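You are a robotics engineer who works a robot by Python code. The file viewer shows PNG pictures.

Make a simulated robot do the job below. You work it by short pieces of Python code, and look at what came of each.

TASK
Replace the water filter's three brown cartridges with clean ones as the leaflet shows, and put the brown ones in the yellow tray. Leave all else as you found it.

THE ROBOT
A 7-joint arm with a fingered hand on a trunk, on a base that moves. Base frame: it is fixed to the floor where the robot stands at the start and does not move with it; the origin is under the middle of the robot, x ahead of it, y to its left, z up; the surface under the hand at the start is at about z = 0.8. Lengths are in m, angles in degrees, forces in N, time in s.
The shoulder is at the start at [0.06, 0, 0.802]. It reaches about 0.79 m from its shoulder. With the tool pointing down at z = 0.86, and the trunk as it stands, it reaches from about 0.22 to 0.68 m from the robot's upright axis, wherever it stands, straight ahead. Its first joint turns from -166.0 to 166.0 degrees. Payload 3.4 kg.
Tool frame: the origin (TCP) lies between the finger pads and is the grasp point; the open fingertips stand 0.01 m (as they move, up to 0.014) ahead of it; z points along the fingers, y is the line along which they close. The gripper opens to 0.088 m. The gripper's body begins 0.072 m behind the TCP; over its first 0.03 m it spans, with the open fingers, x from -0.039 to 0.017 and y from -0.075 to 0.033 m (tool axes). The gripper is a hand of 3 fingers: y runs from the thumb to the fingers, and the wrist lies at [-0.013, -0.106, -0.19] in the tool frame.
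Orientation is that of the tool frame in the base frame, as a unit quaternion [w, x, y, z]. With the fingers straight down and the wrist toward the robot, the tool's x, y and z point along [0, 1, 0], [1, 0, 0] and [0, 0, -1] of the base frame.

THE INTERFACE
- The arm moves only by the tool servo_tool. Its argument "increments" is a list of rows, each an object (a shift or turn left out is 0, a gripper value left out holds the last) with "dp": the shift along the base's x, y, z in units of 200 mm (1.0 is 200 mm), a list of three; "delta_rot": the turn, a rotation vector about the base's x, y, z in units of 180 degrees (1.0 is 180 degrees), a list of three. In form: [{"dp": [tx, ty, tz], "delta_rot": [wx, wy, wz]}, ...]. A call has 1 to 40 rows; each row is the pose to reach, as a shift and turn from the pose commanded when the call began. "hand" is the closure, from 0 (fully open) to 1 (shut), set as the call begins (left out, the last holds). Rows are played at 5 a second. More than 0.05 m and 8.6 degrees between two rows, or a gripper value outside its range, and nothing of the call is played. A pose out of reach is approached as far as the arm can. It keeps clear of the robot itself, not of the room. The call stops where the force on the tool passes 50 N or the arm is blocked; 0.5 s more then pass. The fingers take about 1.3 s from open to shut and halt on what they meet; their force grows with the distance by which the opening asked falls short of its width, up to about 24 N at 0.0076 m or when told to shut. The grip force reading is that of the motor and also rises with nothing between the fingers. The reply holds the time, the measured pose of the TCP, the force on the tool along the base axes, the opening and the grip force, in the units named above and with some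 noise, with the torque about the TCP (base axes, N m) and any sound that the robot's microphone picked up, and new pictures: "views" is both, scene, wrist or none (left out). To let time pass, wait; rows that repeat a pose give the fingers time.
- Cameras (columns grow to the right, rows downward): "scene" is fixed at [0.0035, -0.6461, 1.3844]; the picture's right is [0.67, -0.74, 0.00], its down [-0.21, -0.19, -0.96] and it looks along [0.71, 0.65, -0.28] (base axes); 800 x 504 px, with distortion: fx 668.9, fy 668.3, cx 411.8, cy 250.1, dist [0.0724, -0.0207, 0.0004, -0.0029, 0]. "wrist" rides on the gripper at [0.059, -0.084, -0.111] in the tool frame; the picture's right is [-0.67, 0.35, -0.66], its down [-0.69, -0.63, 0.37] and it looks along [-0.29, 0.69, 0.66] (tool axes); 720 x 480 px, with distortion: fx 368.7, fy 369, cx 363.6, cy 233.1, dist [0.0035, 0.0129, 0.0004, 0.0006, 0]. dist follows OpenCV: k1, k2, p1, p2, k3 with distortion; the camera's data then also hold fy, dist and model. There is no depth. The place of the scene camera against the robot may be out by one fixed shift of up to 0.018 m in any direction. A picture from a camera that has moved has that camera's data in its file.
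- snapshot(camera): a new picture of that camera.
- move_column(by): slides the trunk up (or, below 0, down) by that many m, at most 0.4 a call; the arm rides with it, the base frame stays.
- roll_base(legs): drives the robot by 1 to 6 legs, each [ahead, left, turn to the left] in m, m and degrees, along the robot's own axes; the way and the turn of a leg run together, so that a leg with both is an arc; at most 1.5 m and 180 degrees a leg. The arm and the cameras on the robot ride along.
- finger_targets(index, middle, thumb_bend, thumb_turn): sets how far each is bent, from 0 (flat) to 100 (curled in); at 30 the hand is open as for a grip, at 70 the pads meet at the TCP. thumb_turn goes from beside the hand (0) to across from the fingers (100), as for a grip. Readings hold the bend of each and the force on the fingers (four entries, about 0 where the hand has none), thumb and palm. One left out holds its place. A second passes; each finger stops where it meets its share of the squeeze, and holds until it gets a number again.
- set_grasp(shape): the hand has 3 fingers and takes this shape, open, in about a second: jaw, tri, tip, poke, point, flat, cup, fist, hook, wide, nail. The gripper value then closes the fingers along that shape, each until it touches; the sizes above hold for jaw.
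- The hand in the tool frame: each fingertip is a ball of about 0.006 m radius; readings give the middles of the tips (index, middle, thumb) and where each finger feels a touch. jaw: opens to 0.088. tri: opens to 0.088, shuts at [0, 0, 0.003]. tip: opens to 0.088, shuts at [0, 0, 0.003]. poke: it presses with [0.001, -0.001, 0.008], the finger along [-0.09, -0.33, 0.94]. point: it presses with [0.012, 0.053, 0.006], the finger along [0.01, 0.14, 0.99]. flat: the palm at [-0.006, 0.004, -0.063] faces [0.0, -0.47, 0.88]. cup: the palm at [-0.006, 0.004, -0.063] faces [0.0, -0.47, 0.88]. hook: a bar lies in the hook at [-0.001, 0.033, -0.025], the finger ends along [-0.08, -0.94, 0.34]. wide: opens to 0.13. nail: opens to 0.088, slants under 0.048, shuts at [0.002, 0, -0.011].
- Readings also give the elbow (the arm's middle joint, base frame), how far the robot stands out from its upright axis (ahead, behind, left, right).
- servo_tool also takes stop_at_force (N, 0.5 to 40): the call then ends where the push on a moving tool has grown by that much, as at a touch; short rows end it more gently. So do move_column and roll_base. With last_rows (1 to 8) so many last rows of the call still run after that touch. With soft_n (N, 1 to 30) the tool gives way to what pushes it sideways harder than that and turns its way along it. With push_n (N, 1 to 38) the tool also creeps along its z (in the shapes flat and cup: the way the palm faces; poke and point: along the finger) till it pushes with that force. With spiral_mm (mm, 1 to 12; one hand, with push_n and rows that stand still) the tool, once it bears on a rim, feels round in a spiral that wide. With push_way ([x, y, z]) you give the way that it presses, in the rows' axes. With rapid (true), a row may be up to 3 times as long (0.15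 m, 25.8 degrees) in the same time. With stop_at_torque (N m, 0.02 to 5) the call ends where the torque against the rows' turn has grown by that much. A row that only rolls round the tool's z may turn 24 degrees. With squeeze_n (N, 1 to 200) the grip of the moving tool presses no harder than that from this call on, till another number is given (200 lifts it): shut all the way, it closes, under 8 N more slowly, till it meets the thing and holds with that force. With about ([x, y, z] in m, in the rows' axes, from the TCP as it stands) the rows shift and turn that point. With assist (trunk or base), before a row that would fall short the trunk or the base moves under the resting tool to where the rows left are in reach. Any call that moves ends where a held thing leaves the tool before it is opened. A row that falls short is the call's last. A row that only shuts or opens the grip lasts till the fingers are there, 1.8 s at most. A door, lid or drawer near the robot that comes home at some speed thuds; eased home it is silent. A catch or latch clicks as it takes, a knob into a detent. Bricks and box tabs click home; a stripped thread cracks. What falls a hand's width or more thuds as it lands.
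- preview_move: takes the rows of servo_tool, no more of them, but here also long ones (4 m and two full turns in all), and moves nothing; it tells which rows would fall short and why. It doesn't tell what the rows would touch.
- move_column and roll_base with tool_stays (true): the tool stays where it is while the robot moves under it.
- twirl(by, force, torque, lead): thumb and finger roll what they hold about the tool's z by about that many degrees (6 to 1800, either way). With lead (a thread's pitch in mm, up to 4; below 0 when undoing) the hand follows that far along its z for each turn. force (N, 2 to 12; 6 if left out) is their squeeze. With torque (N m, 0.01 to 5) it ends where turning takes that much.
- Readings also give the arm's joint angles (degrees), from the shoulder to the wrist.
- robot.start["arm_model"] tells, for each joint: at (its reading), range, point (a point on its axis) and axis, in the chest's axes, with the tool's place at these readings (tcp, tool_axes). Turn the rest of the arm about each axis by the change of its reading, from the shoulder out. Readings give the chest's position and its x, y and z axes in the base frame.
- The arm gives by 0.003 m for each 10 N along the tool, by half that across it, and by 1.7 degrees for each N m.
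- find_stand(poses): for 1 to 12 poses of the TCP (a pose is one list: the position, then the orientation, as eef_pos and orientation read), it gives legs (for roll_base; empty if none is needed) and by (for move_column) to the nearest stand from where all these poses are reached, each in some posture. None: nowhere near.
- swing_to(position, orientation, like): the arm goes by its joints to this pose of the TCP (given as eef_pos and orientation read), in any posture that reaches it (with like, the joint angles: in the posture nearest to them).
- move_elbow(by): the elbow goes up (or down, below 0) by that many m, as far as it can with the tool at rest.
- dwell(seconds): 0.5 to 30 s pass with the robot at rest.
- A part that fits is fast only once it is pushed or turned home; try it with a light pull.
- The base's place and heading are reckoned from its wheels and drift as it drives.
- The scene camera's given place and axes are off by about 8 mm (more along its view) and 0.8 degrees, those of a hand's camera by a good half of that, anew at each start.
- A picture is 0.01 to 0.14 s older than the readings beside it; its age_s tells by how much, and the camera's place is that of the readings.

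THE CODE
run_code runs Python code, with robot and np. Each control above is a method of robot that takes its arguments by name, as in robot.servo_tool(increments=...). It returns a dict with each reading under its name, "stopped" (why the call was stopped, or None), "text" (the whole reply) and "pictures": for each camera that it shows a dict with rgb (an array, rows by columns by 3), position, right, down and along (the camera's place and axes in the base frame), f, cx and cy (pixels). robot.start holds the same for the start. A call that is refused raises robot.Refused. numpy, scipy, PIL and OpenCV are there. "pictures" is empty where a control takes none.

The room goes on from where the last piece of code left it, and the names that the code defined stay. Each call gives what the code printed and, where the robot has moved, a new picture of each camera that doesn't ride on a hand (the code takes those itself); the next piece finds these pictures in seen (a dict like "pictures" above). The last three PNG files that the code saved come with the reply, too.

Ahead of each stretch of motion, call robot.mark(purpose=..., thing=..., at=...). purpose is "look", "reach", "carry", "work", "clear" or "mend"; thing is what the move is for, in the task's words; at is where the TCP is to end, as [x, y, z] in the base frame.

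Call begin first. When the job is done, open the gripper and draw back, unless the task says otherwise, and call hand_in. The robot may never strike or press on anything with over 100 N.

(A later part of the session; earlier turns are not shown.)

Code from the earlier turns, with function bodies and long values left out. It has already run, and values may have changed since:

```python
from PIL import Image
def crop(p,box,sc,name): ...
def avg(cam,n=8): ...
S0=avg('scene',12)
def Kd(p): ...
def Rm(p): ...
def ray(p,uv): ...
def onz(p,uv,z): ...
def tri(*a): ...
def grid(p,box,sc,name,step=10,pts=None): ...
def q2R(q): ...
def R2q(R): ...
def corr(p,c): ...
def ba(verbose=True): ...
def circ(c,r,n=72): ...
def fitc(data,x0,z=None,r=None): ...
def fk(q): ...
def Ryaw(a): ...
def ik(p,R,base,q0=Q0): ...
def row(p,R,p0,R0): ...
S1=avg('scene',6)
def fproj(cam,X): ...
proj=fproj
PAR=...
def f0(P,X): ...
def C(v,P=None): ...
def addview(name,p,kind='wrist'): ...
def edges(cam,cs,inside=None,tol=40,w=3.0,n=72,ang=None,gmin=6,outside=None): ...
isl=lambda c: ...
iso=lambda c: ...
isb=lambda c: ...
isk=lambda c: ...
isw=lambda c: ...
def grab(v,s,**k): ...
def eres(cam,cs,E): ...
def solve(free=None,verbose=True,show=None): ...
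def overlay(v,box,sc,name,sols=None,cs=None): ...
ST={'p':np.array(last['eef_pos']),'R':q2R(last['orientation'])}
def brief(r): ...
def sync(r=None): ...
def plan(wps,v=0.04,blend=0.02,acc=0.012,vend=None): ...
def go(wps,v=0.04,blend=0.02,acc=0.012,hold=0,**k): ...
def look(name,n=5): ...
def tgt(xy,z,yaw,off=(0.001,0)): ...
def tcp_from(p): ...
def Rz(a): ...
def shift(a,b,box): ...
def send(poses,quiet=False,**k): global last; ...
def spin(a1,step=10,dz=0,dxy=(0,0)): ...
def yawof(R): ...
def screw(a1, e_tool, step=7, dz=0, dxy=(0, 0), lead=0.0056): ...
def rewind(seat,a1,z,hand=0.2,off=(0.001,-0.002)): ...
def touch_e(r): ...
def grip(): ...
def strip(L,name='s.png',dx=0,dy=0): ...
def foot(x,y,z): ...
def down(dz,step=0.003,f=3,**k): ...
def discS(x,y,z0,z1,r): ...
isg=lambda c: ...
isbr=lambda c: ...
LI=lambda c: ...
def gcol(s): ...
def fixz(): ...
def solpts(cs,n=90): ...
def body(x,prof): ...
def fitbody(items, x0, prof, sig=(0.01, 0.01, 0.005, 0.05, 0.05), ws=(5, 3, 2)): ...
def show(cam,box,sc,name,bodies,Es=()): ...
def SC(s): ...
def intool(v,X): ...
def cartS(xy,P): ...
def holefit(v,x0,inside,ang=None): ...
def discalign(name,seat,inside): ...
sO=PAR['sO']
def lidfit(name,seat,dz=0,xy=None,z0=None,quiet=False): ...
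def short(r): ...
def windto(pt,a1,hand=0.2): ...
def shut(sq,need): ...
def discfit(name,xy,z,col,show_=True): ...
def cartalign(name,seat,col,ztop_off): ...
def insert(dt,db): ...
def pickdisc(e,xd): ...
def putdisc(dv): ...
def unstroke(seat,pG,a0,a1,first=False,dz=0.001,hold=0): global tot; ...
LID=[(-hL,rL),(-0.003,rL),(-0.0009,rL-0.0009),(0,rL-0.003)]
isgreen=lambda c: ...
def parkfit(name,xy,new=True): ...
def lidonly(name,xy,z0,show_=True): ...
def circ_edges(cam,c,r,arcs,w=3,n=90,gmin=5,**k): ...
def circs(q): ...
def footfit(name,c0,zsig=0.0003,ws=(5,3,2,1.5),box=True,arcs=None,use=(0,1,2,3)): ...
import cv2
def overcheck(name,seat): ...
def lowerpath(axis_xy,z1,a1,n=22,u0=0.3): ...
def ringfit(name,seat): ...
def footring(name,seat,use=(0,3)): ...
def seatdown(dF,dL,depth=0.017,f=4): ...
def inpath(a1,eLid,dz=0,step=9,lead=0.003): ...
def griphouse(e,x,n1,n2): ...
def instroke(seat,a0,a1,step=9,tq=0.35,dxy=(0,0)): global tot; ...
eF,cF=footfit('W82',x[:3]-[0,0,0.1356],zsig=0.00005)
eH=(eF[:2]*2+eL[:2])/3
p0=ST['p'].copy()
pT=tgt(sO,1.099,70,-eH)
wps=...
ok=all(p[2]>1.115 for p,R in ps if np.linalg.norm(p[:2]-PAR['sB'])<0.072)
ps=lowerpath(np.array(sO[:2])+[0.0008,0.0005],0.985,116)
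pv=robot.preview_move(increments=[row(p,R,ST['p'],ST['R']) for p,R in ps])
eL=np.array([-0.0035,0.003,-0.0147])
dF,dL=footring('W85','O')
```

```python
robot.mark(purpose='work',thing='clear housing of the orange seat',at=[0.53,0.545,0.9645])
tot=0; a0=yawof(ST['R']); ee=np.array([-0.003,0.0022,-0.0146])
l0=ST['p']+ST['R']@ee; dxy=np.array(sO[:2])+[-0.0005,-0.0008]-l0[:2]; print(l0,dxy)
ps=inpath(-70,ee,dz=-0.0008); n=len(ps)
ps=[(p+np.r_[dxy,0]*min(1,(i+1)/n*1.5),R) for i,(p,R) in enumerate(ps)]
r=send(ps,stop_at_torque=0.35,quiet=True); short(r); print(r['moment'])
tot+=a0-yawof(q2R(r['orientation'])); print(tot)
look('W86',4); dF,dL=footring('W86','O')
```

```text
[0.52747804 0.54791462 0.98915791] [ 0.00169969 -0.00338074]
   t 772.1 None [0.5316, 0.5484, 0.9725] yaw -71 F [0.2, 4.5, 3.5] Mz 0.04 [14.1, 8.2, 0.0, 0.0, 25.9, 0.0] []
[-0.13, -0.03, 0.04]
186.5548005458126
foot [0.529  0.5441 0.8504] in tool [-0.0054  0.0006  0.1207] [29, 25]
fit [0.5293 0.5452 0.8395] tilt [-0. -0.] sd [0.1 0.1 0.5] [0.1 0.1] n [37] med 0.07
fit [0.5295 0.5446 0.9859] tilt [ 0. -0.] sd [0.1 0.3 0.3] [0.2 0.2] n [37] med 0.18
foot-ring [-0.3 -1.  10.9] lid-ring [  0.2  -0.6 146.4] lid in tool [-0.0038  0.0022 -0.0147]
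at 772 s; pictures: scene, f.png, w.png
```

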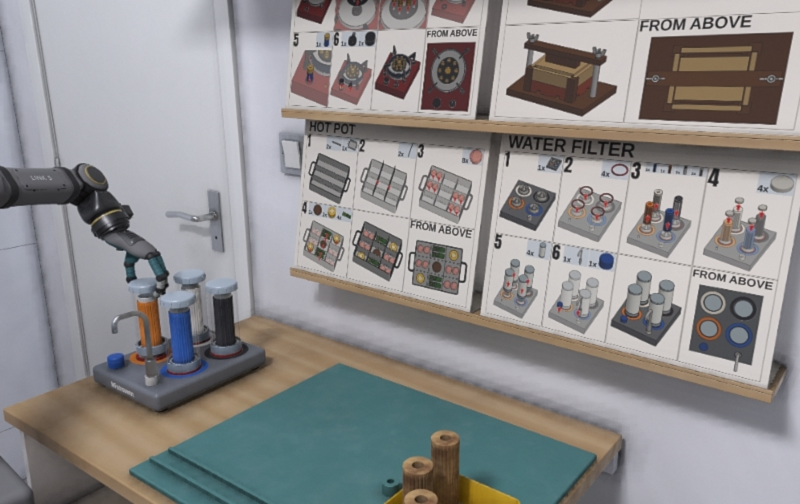

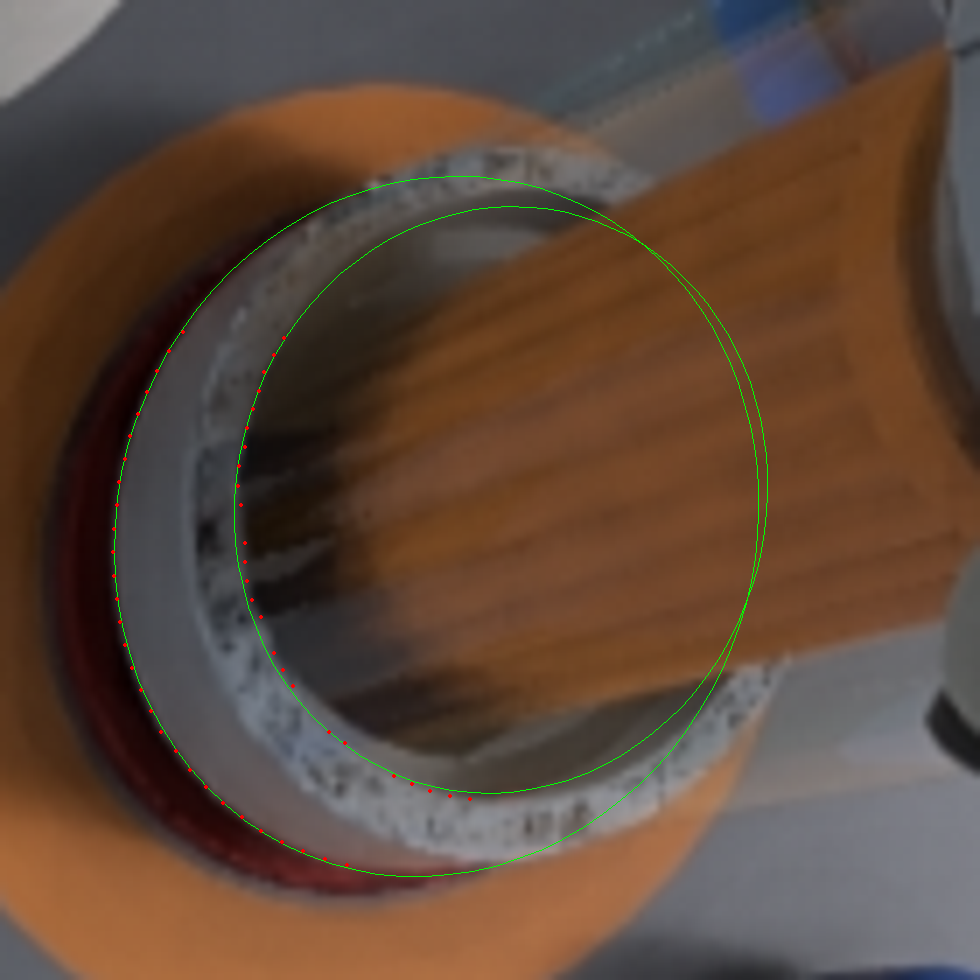

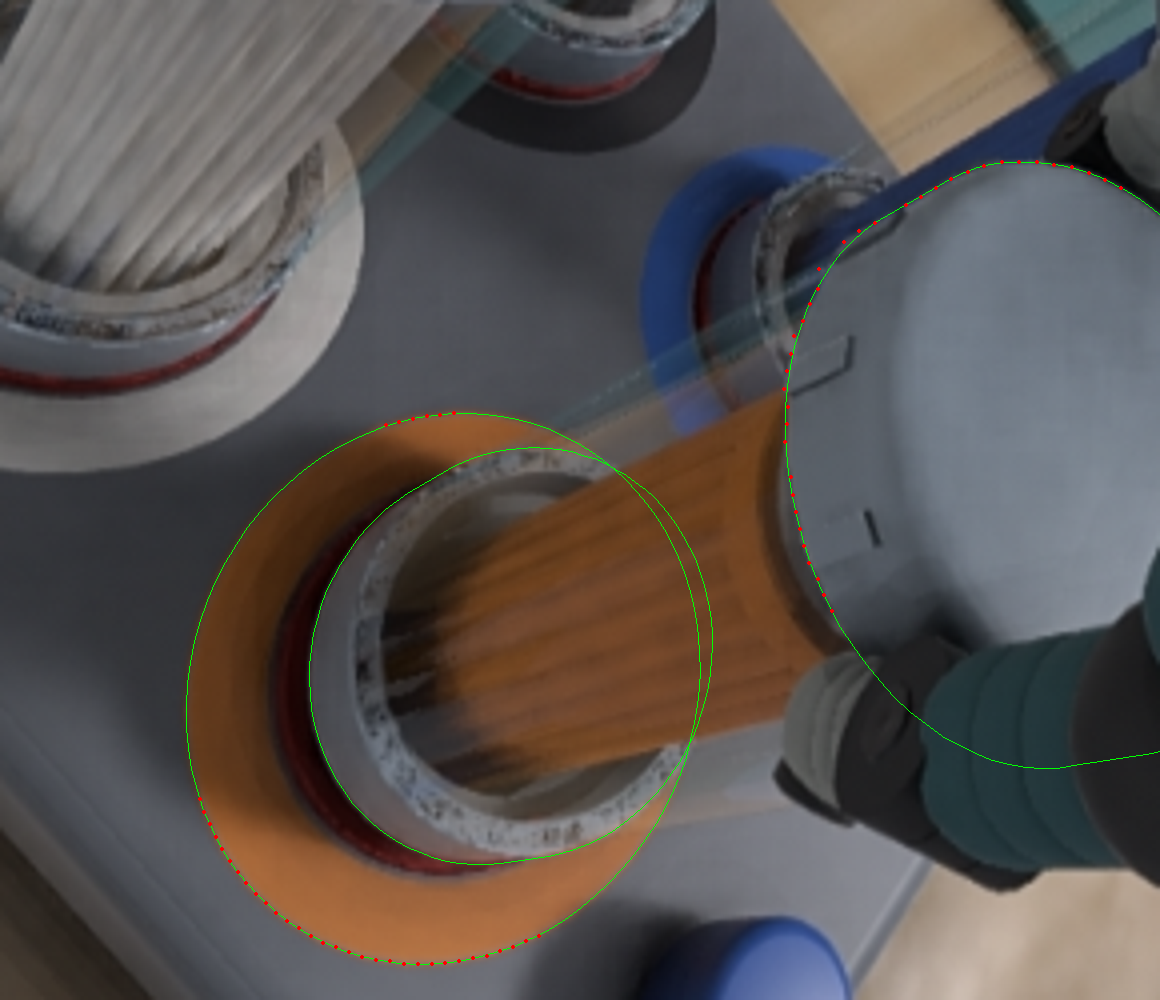

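```python
ZT=0.9882
for i in range(4):
    r=instroke('O',120,-70)
    if r['stopped']: break
```

```text
t 778.0 None [0.5292, 0.5447, 0.9693] yaw 119 F [-0.7, 0.4, 0.1] Mz 0.0 [0.1, 0.0, 0.1, 0.1, 0.0, 0.0] []
   t 779.9 None [0.529, 0.5448, 0.9691] yaw 120 F [-0.15, 0.29, -0.02] Mz 0.02 [15.1, 8.8, 0.0, 0.0, 23.3, 0.0] []
fit [0.5297 0.5476 0.9864] tilt [ 0.1 -0. ] sd [0.1 0.4 0.5] [0.3 0.3] n [42] med 0.23
lid in tool [-0.0009  0.0032 -0.0165]
   t 786.0 None [0.5283, 0.549, 0.9692] yaw -71 F [-3.1, -5.4, 0.9] Mz 0.04 [15.7, 10.1, 0.0, 0.0, 21.6, 0.0] []
tot 377
   t 791.4 None [0.5299, 0.5422, 0.9685] yaw 119 F [0.4, -0.1, -0.9] Mz 0.0 [0.0, 0.0, 0.0, 0.1, 0.0, 0.1] []
   t 793.6 None [0.5313, 0.5432, 0.9678] yaw 119 F [-0.14, 0.68, -0.15] Mz -0.01 [13.8, 9.1, 0.1, 0.0, 22.4, 0.1] []
fit [0.5299 0.5466 0.9848] tilt [ 0.1 -0. ] sd [0.1 0.4 0.4] [0.3 0.3] n [41] med 0.18
lid in tool [-0.0001  0.0043 -0.0166]
   t 799.6 None [0.5273, 0.5477, 0.9671] yaw -71 F [-4.1, -2.6, 0.5] Mz 0.03 [15.0, 9.2, 0.1, 0.0, 23.0, 0.0] []
tot 568
   t 805.6 None [0.5284, 0.5437, 0.9675] yaw 119 F [-0.1, 0.8, 0.0] Mz 0.01 [0.0, 0.0, 0.0, 0.1, 0.0, 0.1] []
   t 807.2 None [0.5281, 0.5435, 0.9674] yaw 119 F [-0.48, 0.18, 0.2] Mz 0.01 [14.7, 8.9, 0.1, 0.1, 23.1, 0.0] []
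fit [0.5282 0.5464 0.9836] tilt [ 0. -0.] sd [0.1 0.4 0.5] [0.3 0.3] n [41] med 0.19
lid in tool [-0.0015  0.003  -0.0162]
   t 813.1 None [0.5306, 0.5487, 0.9656] yaw -71 F [0.7, -2.4, 0.9] Mz 0.02 [16.9, 9.6, 0.0, 0.0, 22.0, 0.1] []
tot 759
   t 818.1 None [0.529, 0.5442, 0.9659] yaw 119 F [0.2, -0.5, 0.2] Mz 0.0 [0.0, 0.1, 0.0, 0.0, 0.1, 0.0] []
   t 820.2 None [0.5292, 0.5442, 0.9655] yaw 119 F [-0.13, 0.27, 0.07] Mz 0.03 [14.0, 8.4, 0.0, 0.1, 22.9, 0.0] []
fit [0.5295 0.5464 0.9816] tilt [0.1 0. ] sd [0.1 0.4 0.4] [0.3 0.3] n [44] med 0.2
lid in tool [-0.0005  0.0039 -0.0162]
   t 826.1 None [0.5276, 0.549, 0.9648] yaw -71 F [-3.8, -1.5, -0.4] Mz 0.05 [15.4, 9.1, 0.1, 0.0, 24.1, 0.0] []
tot 949
at 826 s; pictures: scene
```

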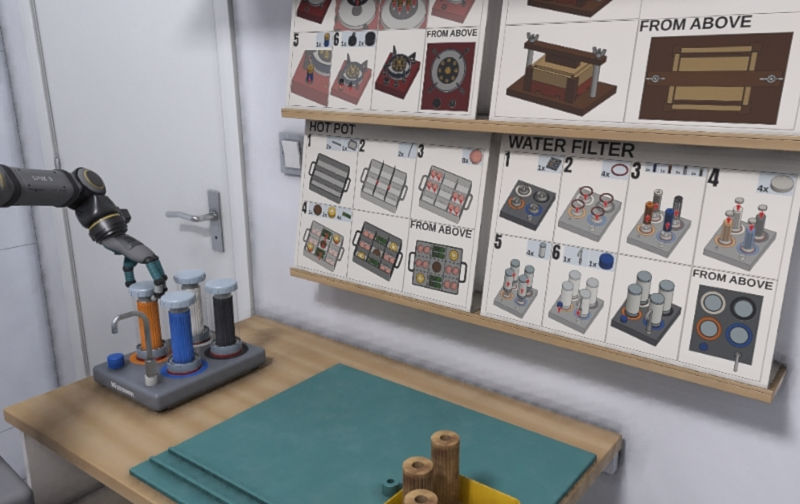

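```python
zl=ZT-0.003*tot/360
windto(tgt(PAR['sO'],zl-0.0135,120,(0.0012,-0.0005)),120)
r=shut(200,14)
e,x=lidfit('Wx','O',z0=zl,quiet=True)
ee=np.r_[np.clip(e[:2],-0.003,0.003)*0.8,-0.0145]
st=[2,4,6]+[8]*11+[7,6,5]+[4.25]*17; an=np.minimum(np.cumsum(st),190); print(len(an),an[-1])
l0=ST['p']+ST['R']@ee; ps=[]
for a in an:
    R=Ryaw(120-a); ps.append((l0+[-0.0008*a/190,-0.0008*a/190,-0.003*a/360]-R@ee,R))
r=send(ps,stop_at_torque=0.35,quiet=True); short(r); print(r['moment'])
tot+=120-yawof(q2R(r['orientation'])); print(tot)
eL=np.array([-0.001,0.002,-0.0148])
look('W87',4); dF,dL=footring('W87','O')
```

```text
t 831.3 None [0.5298, 0.5433, 0.9646] yaw 119 F [-0.2, 0.0, 0.1] Mz -0.02 [0.0, 0.0, 0.1, 0.0, 0.0, 0.0] []
   t 833.1 None [0.53, 0.5434, 0.9643] yaw 119 F [0.04, 0.16, 0.08] Mz 0.03 [14.0, 9.1, 0.0, 0.0, 23.0, 0.0] []
fit [0.5292 0.5455 0.9801] tilt [0.2 0. ] sd [0.1 0.4 0.4] [0.4 0.3] n [47] med 0.15
lid in tool [-0.0003  0.0042 -0.0156]
34 190.0
   t 839.4 stopped in row 28: the torque grew by the amount asked; the commanded pose is now the measured one [0.5276, 0.5477, 0.964] yaw -41 F [1.3, 0.9, 0.5] Mz 0.42 [16.8, 8.7, 0.1, 0.0, 22.9, 0.1] []
[-0.02, 0.01, 0.42]
1110.1551059331453
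foot [0.5328 0.5428 0.8427] in tool [-0.0032  0.0061  0.1208] [14, 23]
fit [0.5295 0.5461 0.8392] tilt [0. 0.] sd [0.1 0.1 0.4] [0.1 0.1] n [46] med 0.09
fit [0.5297 0.5459 0.9786] tilt [-0.  0.] sd [0.2 0.3 0.5] [0.2 0.2] n [37] med 0.11
foot-ring [ 3.3 -3.3  3.5] lid-ring [  0.2  -0.3 139.5] lid in tool [-0.0018  0.0043 -0.0151]
at 839 s; pictures: scene, f.png, w.png
```

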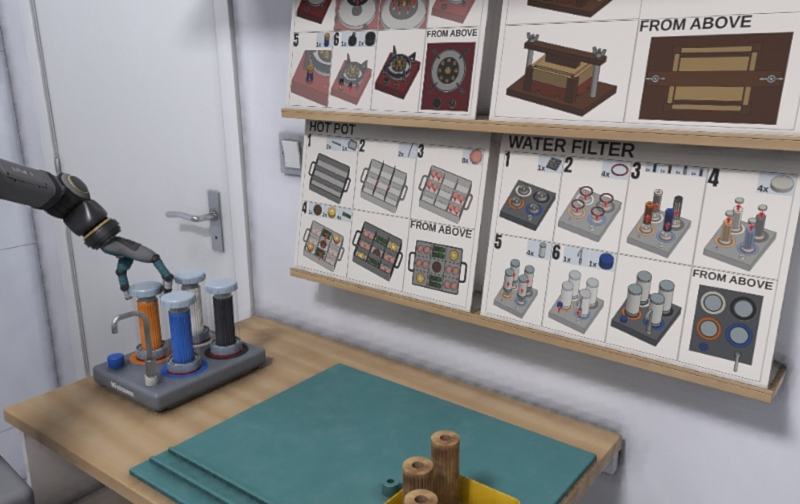

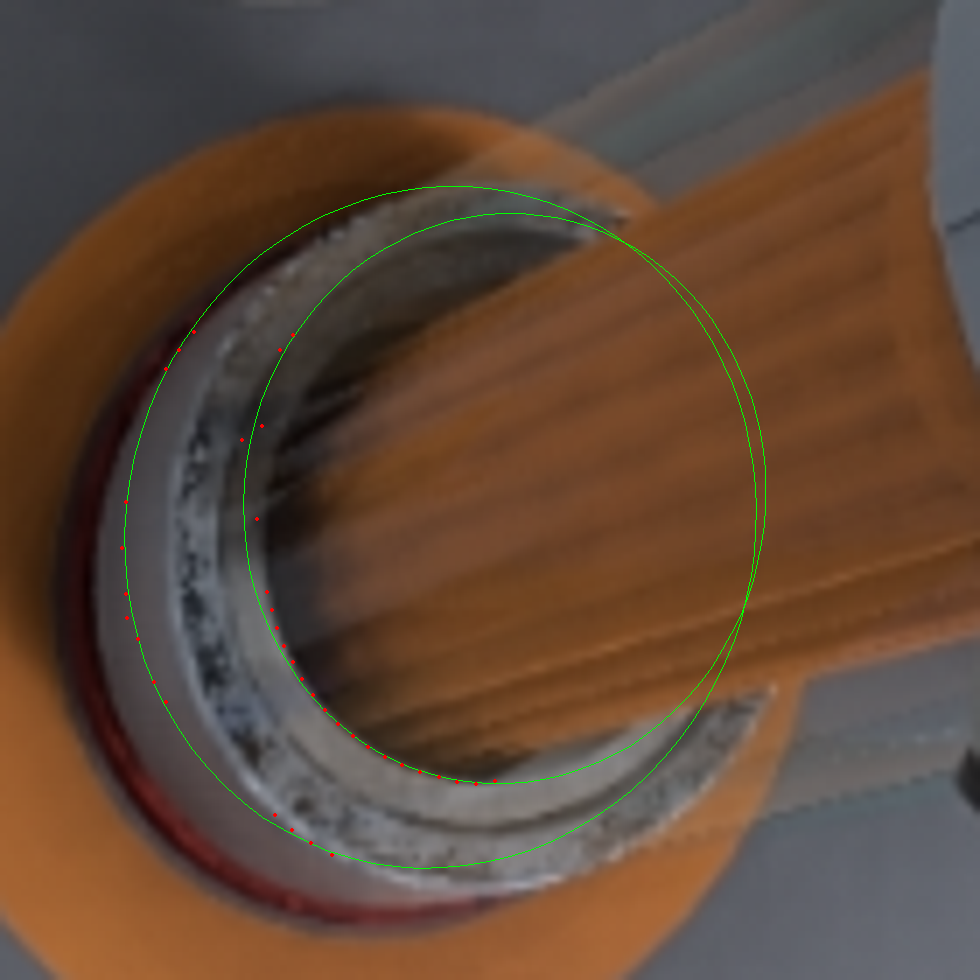

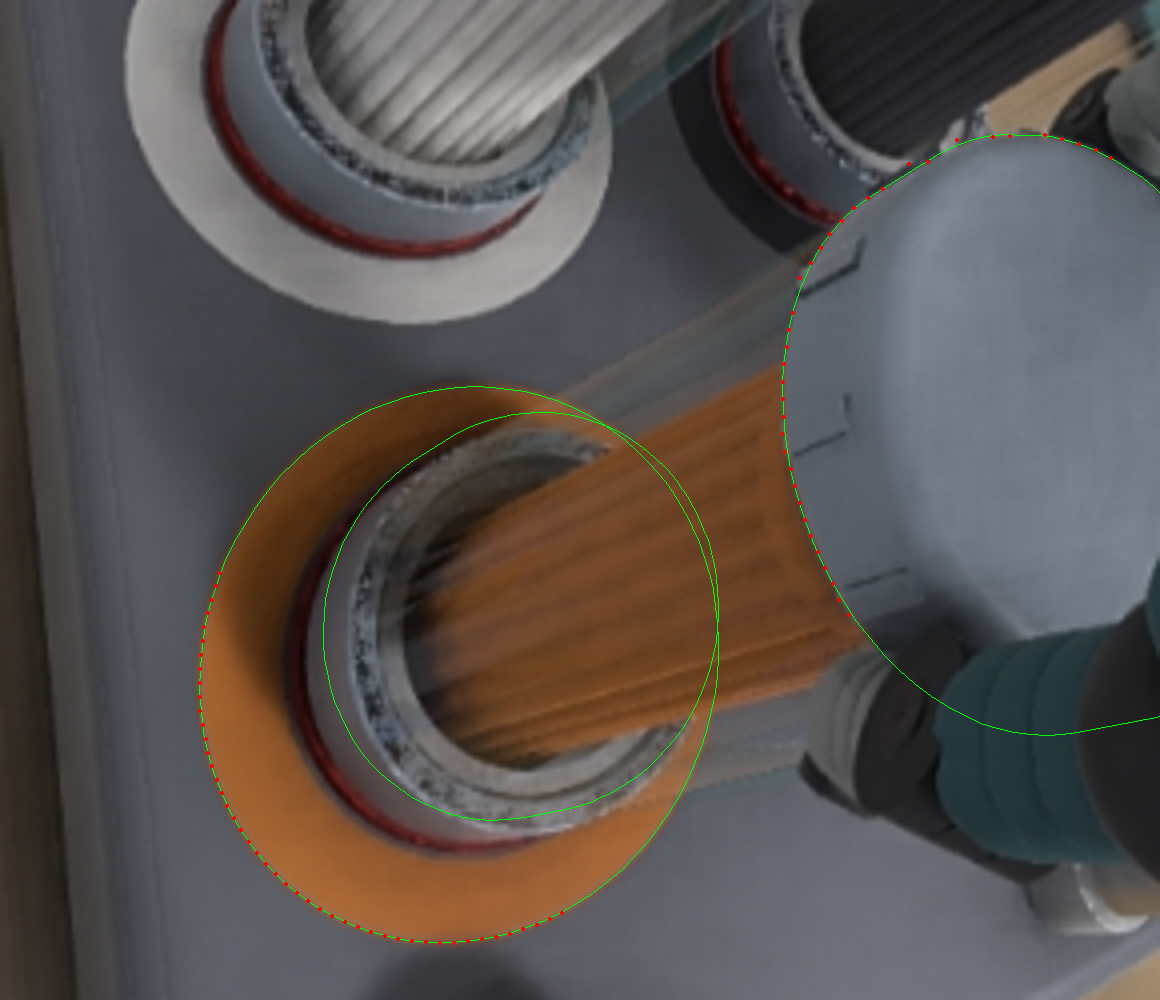

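```python
sync(r); ST['R']=Ryaw(yawof(ST['R']))
pE=np.array([0.43,0.26,1.12])
robot.mark(purpose='clear',thing='clear housing of the orange seat',at=pE.tolist())
p0=ST['p']+ST['R']@[0,0.002,0]
r=send([(p0,ST['R'])]*2,hand=0.17,quiet=True); short(r)
wps=[(p0+[0,0,0.045],None,0.02),(p0+[-0.01,-0.03,0.10],-41,0.035),(pE,-38,0.04)]
ps=plan(wps,blend=0.025)
pv=robot.preview_move(increments=[row(p,R,ST['p'],ST['R']) for p,R in ps]); print(pv['text'][:100])
if 'every row' in pv['text']:
    r=send(ps[:4],quiet=True) if False else None
    r=send(ps+[ps[-1]],hand=0.1,quiet=True); short(r)
W=look('W88',4); Image.fromarray(W['rgb']).resize((1440,960),Image.LANCZOS).save('w.png')
S=avg('scene',12)
ref=S1 if isinstance(S1,dict) else S0
a=Image.fromarray(ref['rgb']).crop((85,255,285,420)).resize((900,742),Image.LANCZOS); b=Image.fromarray(S['rgb']).crop((85,255,285,420)).resize((900,742),Image.LANCZOS)
im=Image.new('RGB',(1800,742)); im.paste(a,(0,0)); im.paste(b,(900,0)); im.save('s.png')
im=Image.new('RGB',(1600,504)); im.paste(Image.fromarray(ref['rgb']),(0,0)); im.paste(Image.fromarray(S['rgb']),(800,0)); im.save('f.png')
```

```text
t 840.4 None [0.5286, 0.5477, 0.9642] yaw -41 F [0.0, -0.3, 0.7] Mz -0.02 [0.0, 0.1, 0.1, 0.0, 0.1, 0.0] []
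every row is in reach
fingertips at the last pose, as now bent (base frame): [[0.468, 0.238, 1.117],
   t 844.3 None [0.4302, 0.2623, 1.1177] yaw -39 F [-1.1, -0.5, 0.4] Mz 0.01 [0.0, 0.0, 0.1, 0.0, 0.0, 0.1] []
at 844 s; pictures: scene, w.png, s.png, f.png
```

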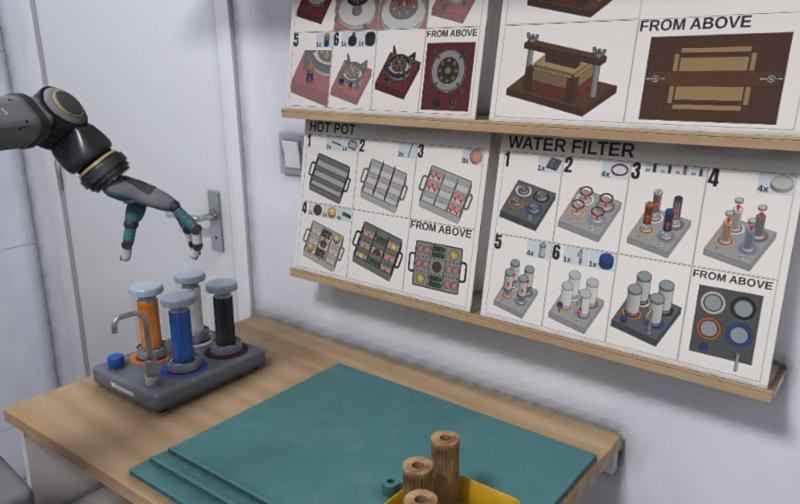

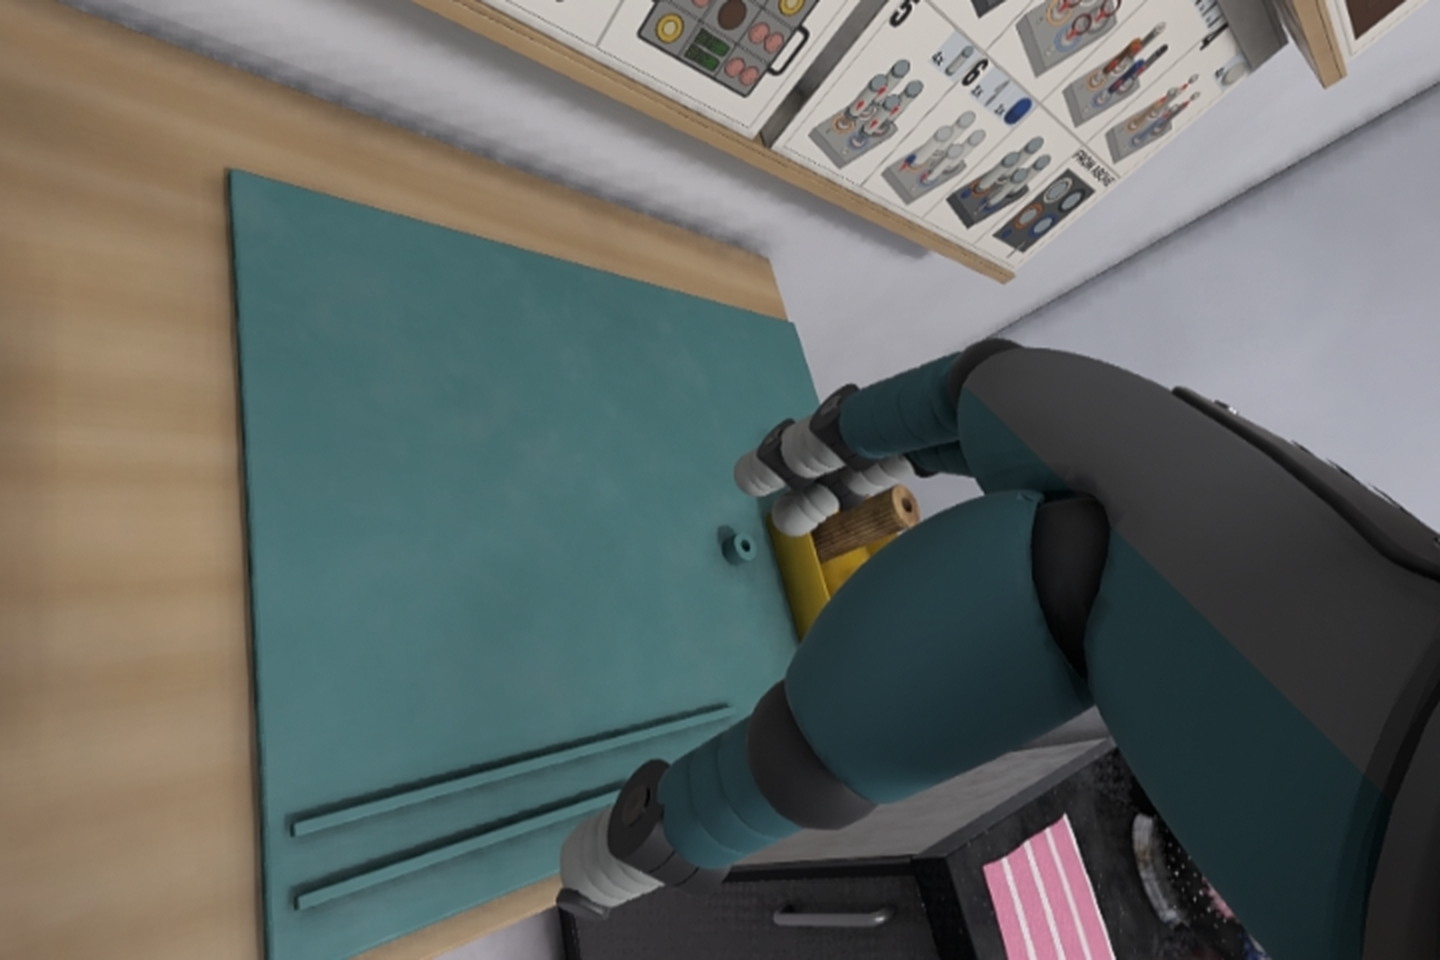

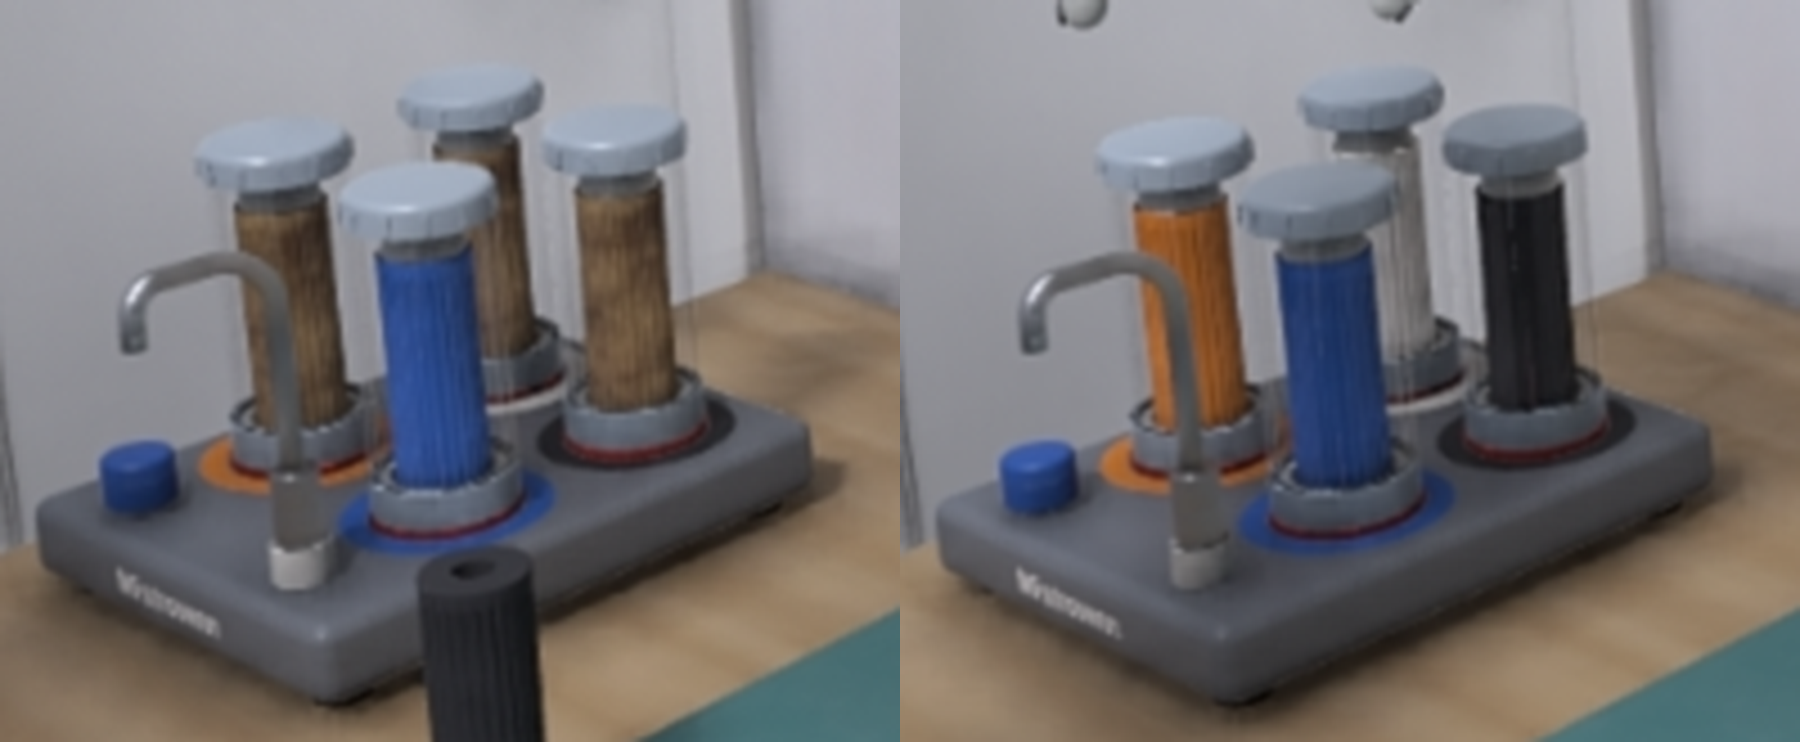

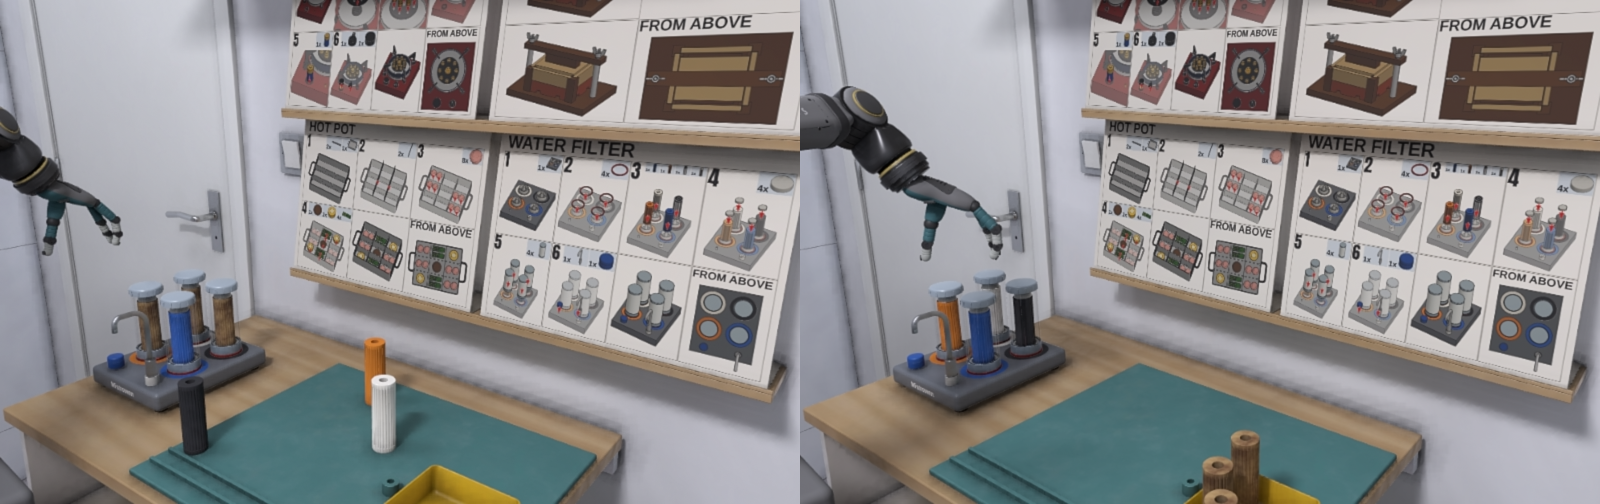

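```python
def fitlid(Sx,s):
    cam=SC(Sx); xy=PAR['s'+s]; P=proj(cam,solpts(body(np.r_[xy,0.9783,0,0],LID),90))
    u=int(round(P[:,0].mean())); v=P[:,1].min(); img=Sx['rgb'].astype(float)
    col=(img[int(v)-4:int(v)+20,u-4:u+5,2]-img[int(v)-4:int(v)+20,u-4:u+5,0]).mean(1)
    top=col[:3].mean(); mid=col[7:11].mean(); i=np.argmax(col>(top+mid)/2)
    return round(int(v)-4+i-1+((top+mid)/2-col[i-1])/(col[i]-col[i-1]),2)
for s in 'KOW': print(s,'lid top row before/after',fitlid(ref,s),fitlid(S,s))
g=lambda p,b:cv2.cvtColor(p['rgb'],cv2.COLOR_RGB2GRAY)[b[1]:b[3],b[0]:b[2]].astype(np.float32)
for nm,b in [('knob and base',(88,340,170,415)),('mat corner',(540,420,630,490)),('door handle',(200,185,235,255))]:
    A,B=g(ref,b),g(S,b); print(nm,np.round(cv2.phaseCorrelate(A,B,cv2.createHanningWindow(A.shape[::-1],cv2.CV_32F))[0],2))
crop(S,(360,415,540,504),6,'s.png')
```

```text
K lid top row before/after 277.91 278.03
O lid top row before/after 280.98 281.0
W lid top row before/after 269.04 269.25
knob and base [0.03 0.51]
mat corner [-0.03 -0.  ]
door handle [0.07 0.11]
at 844 s; pictures: s.png
```

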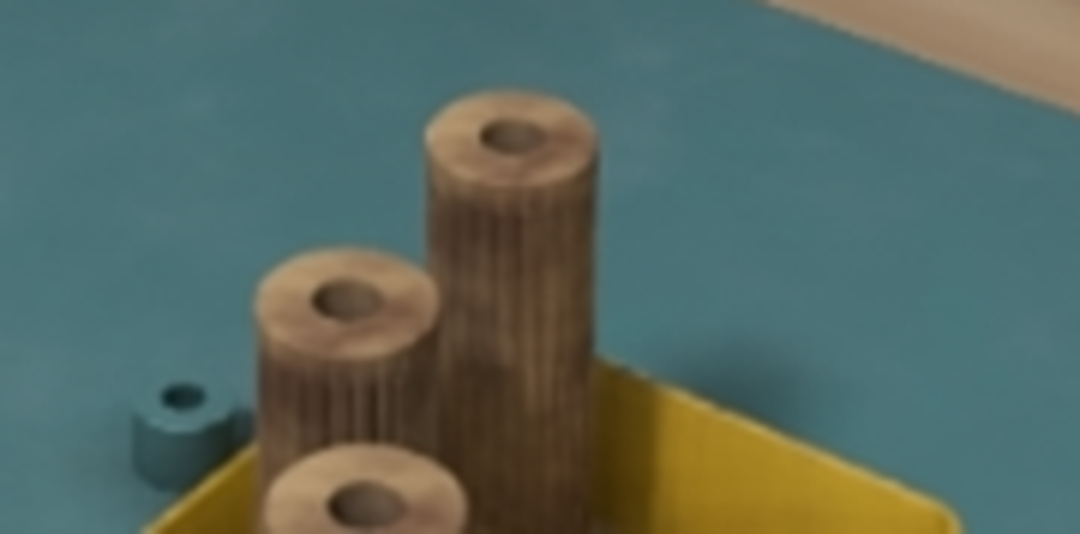

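Request:
hand_in()

```text
Handed in.
```

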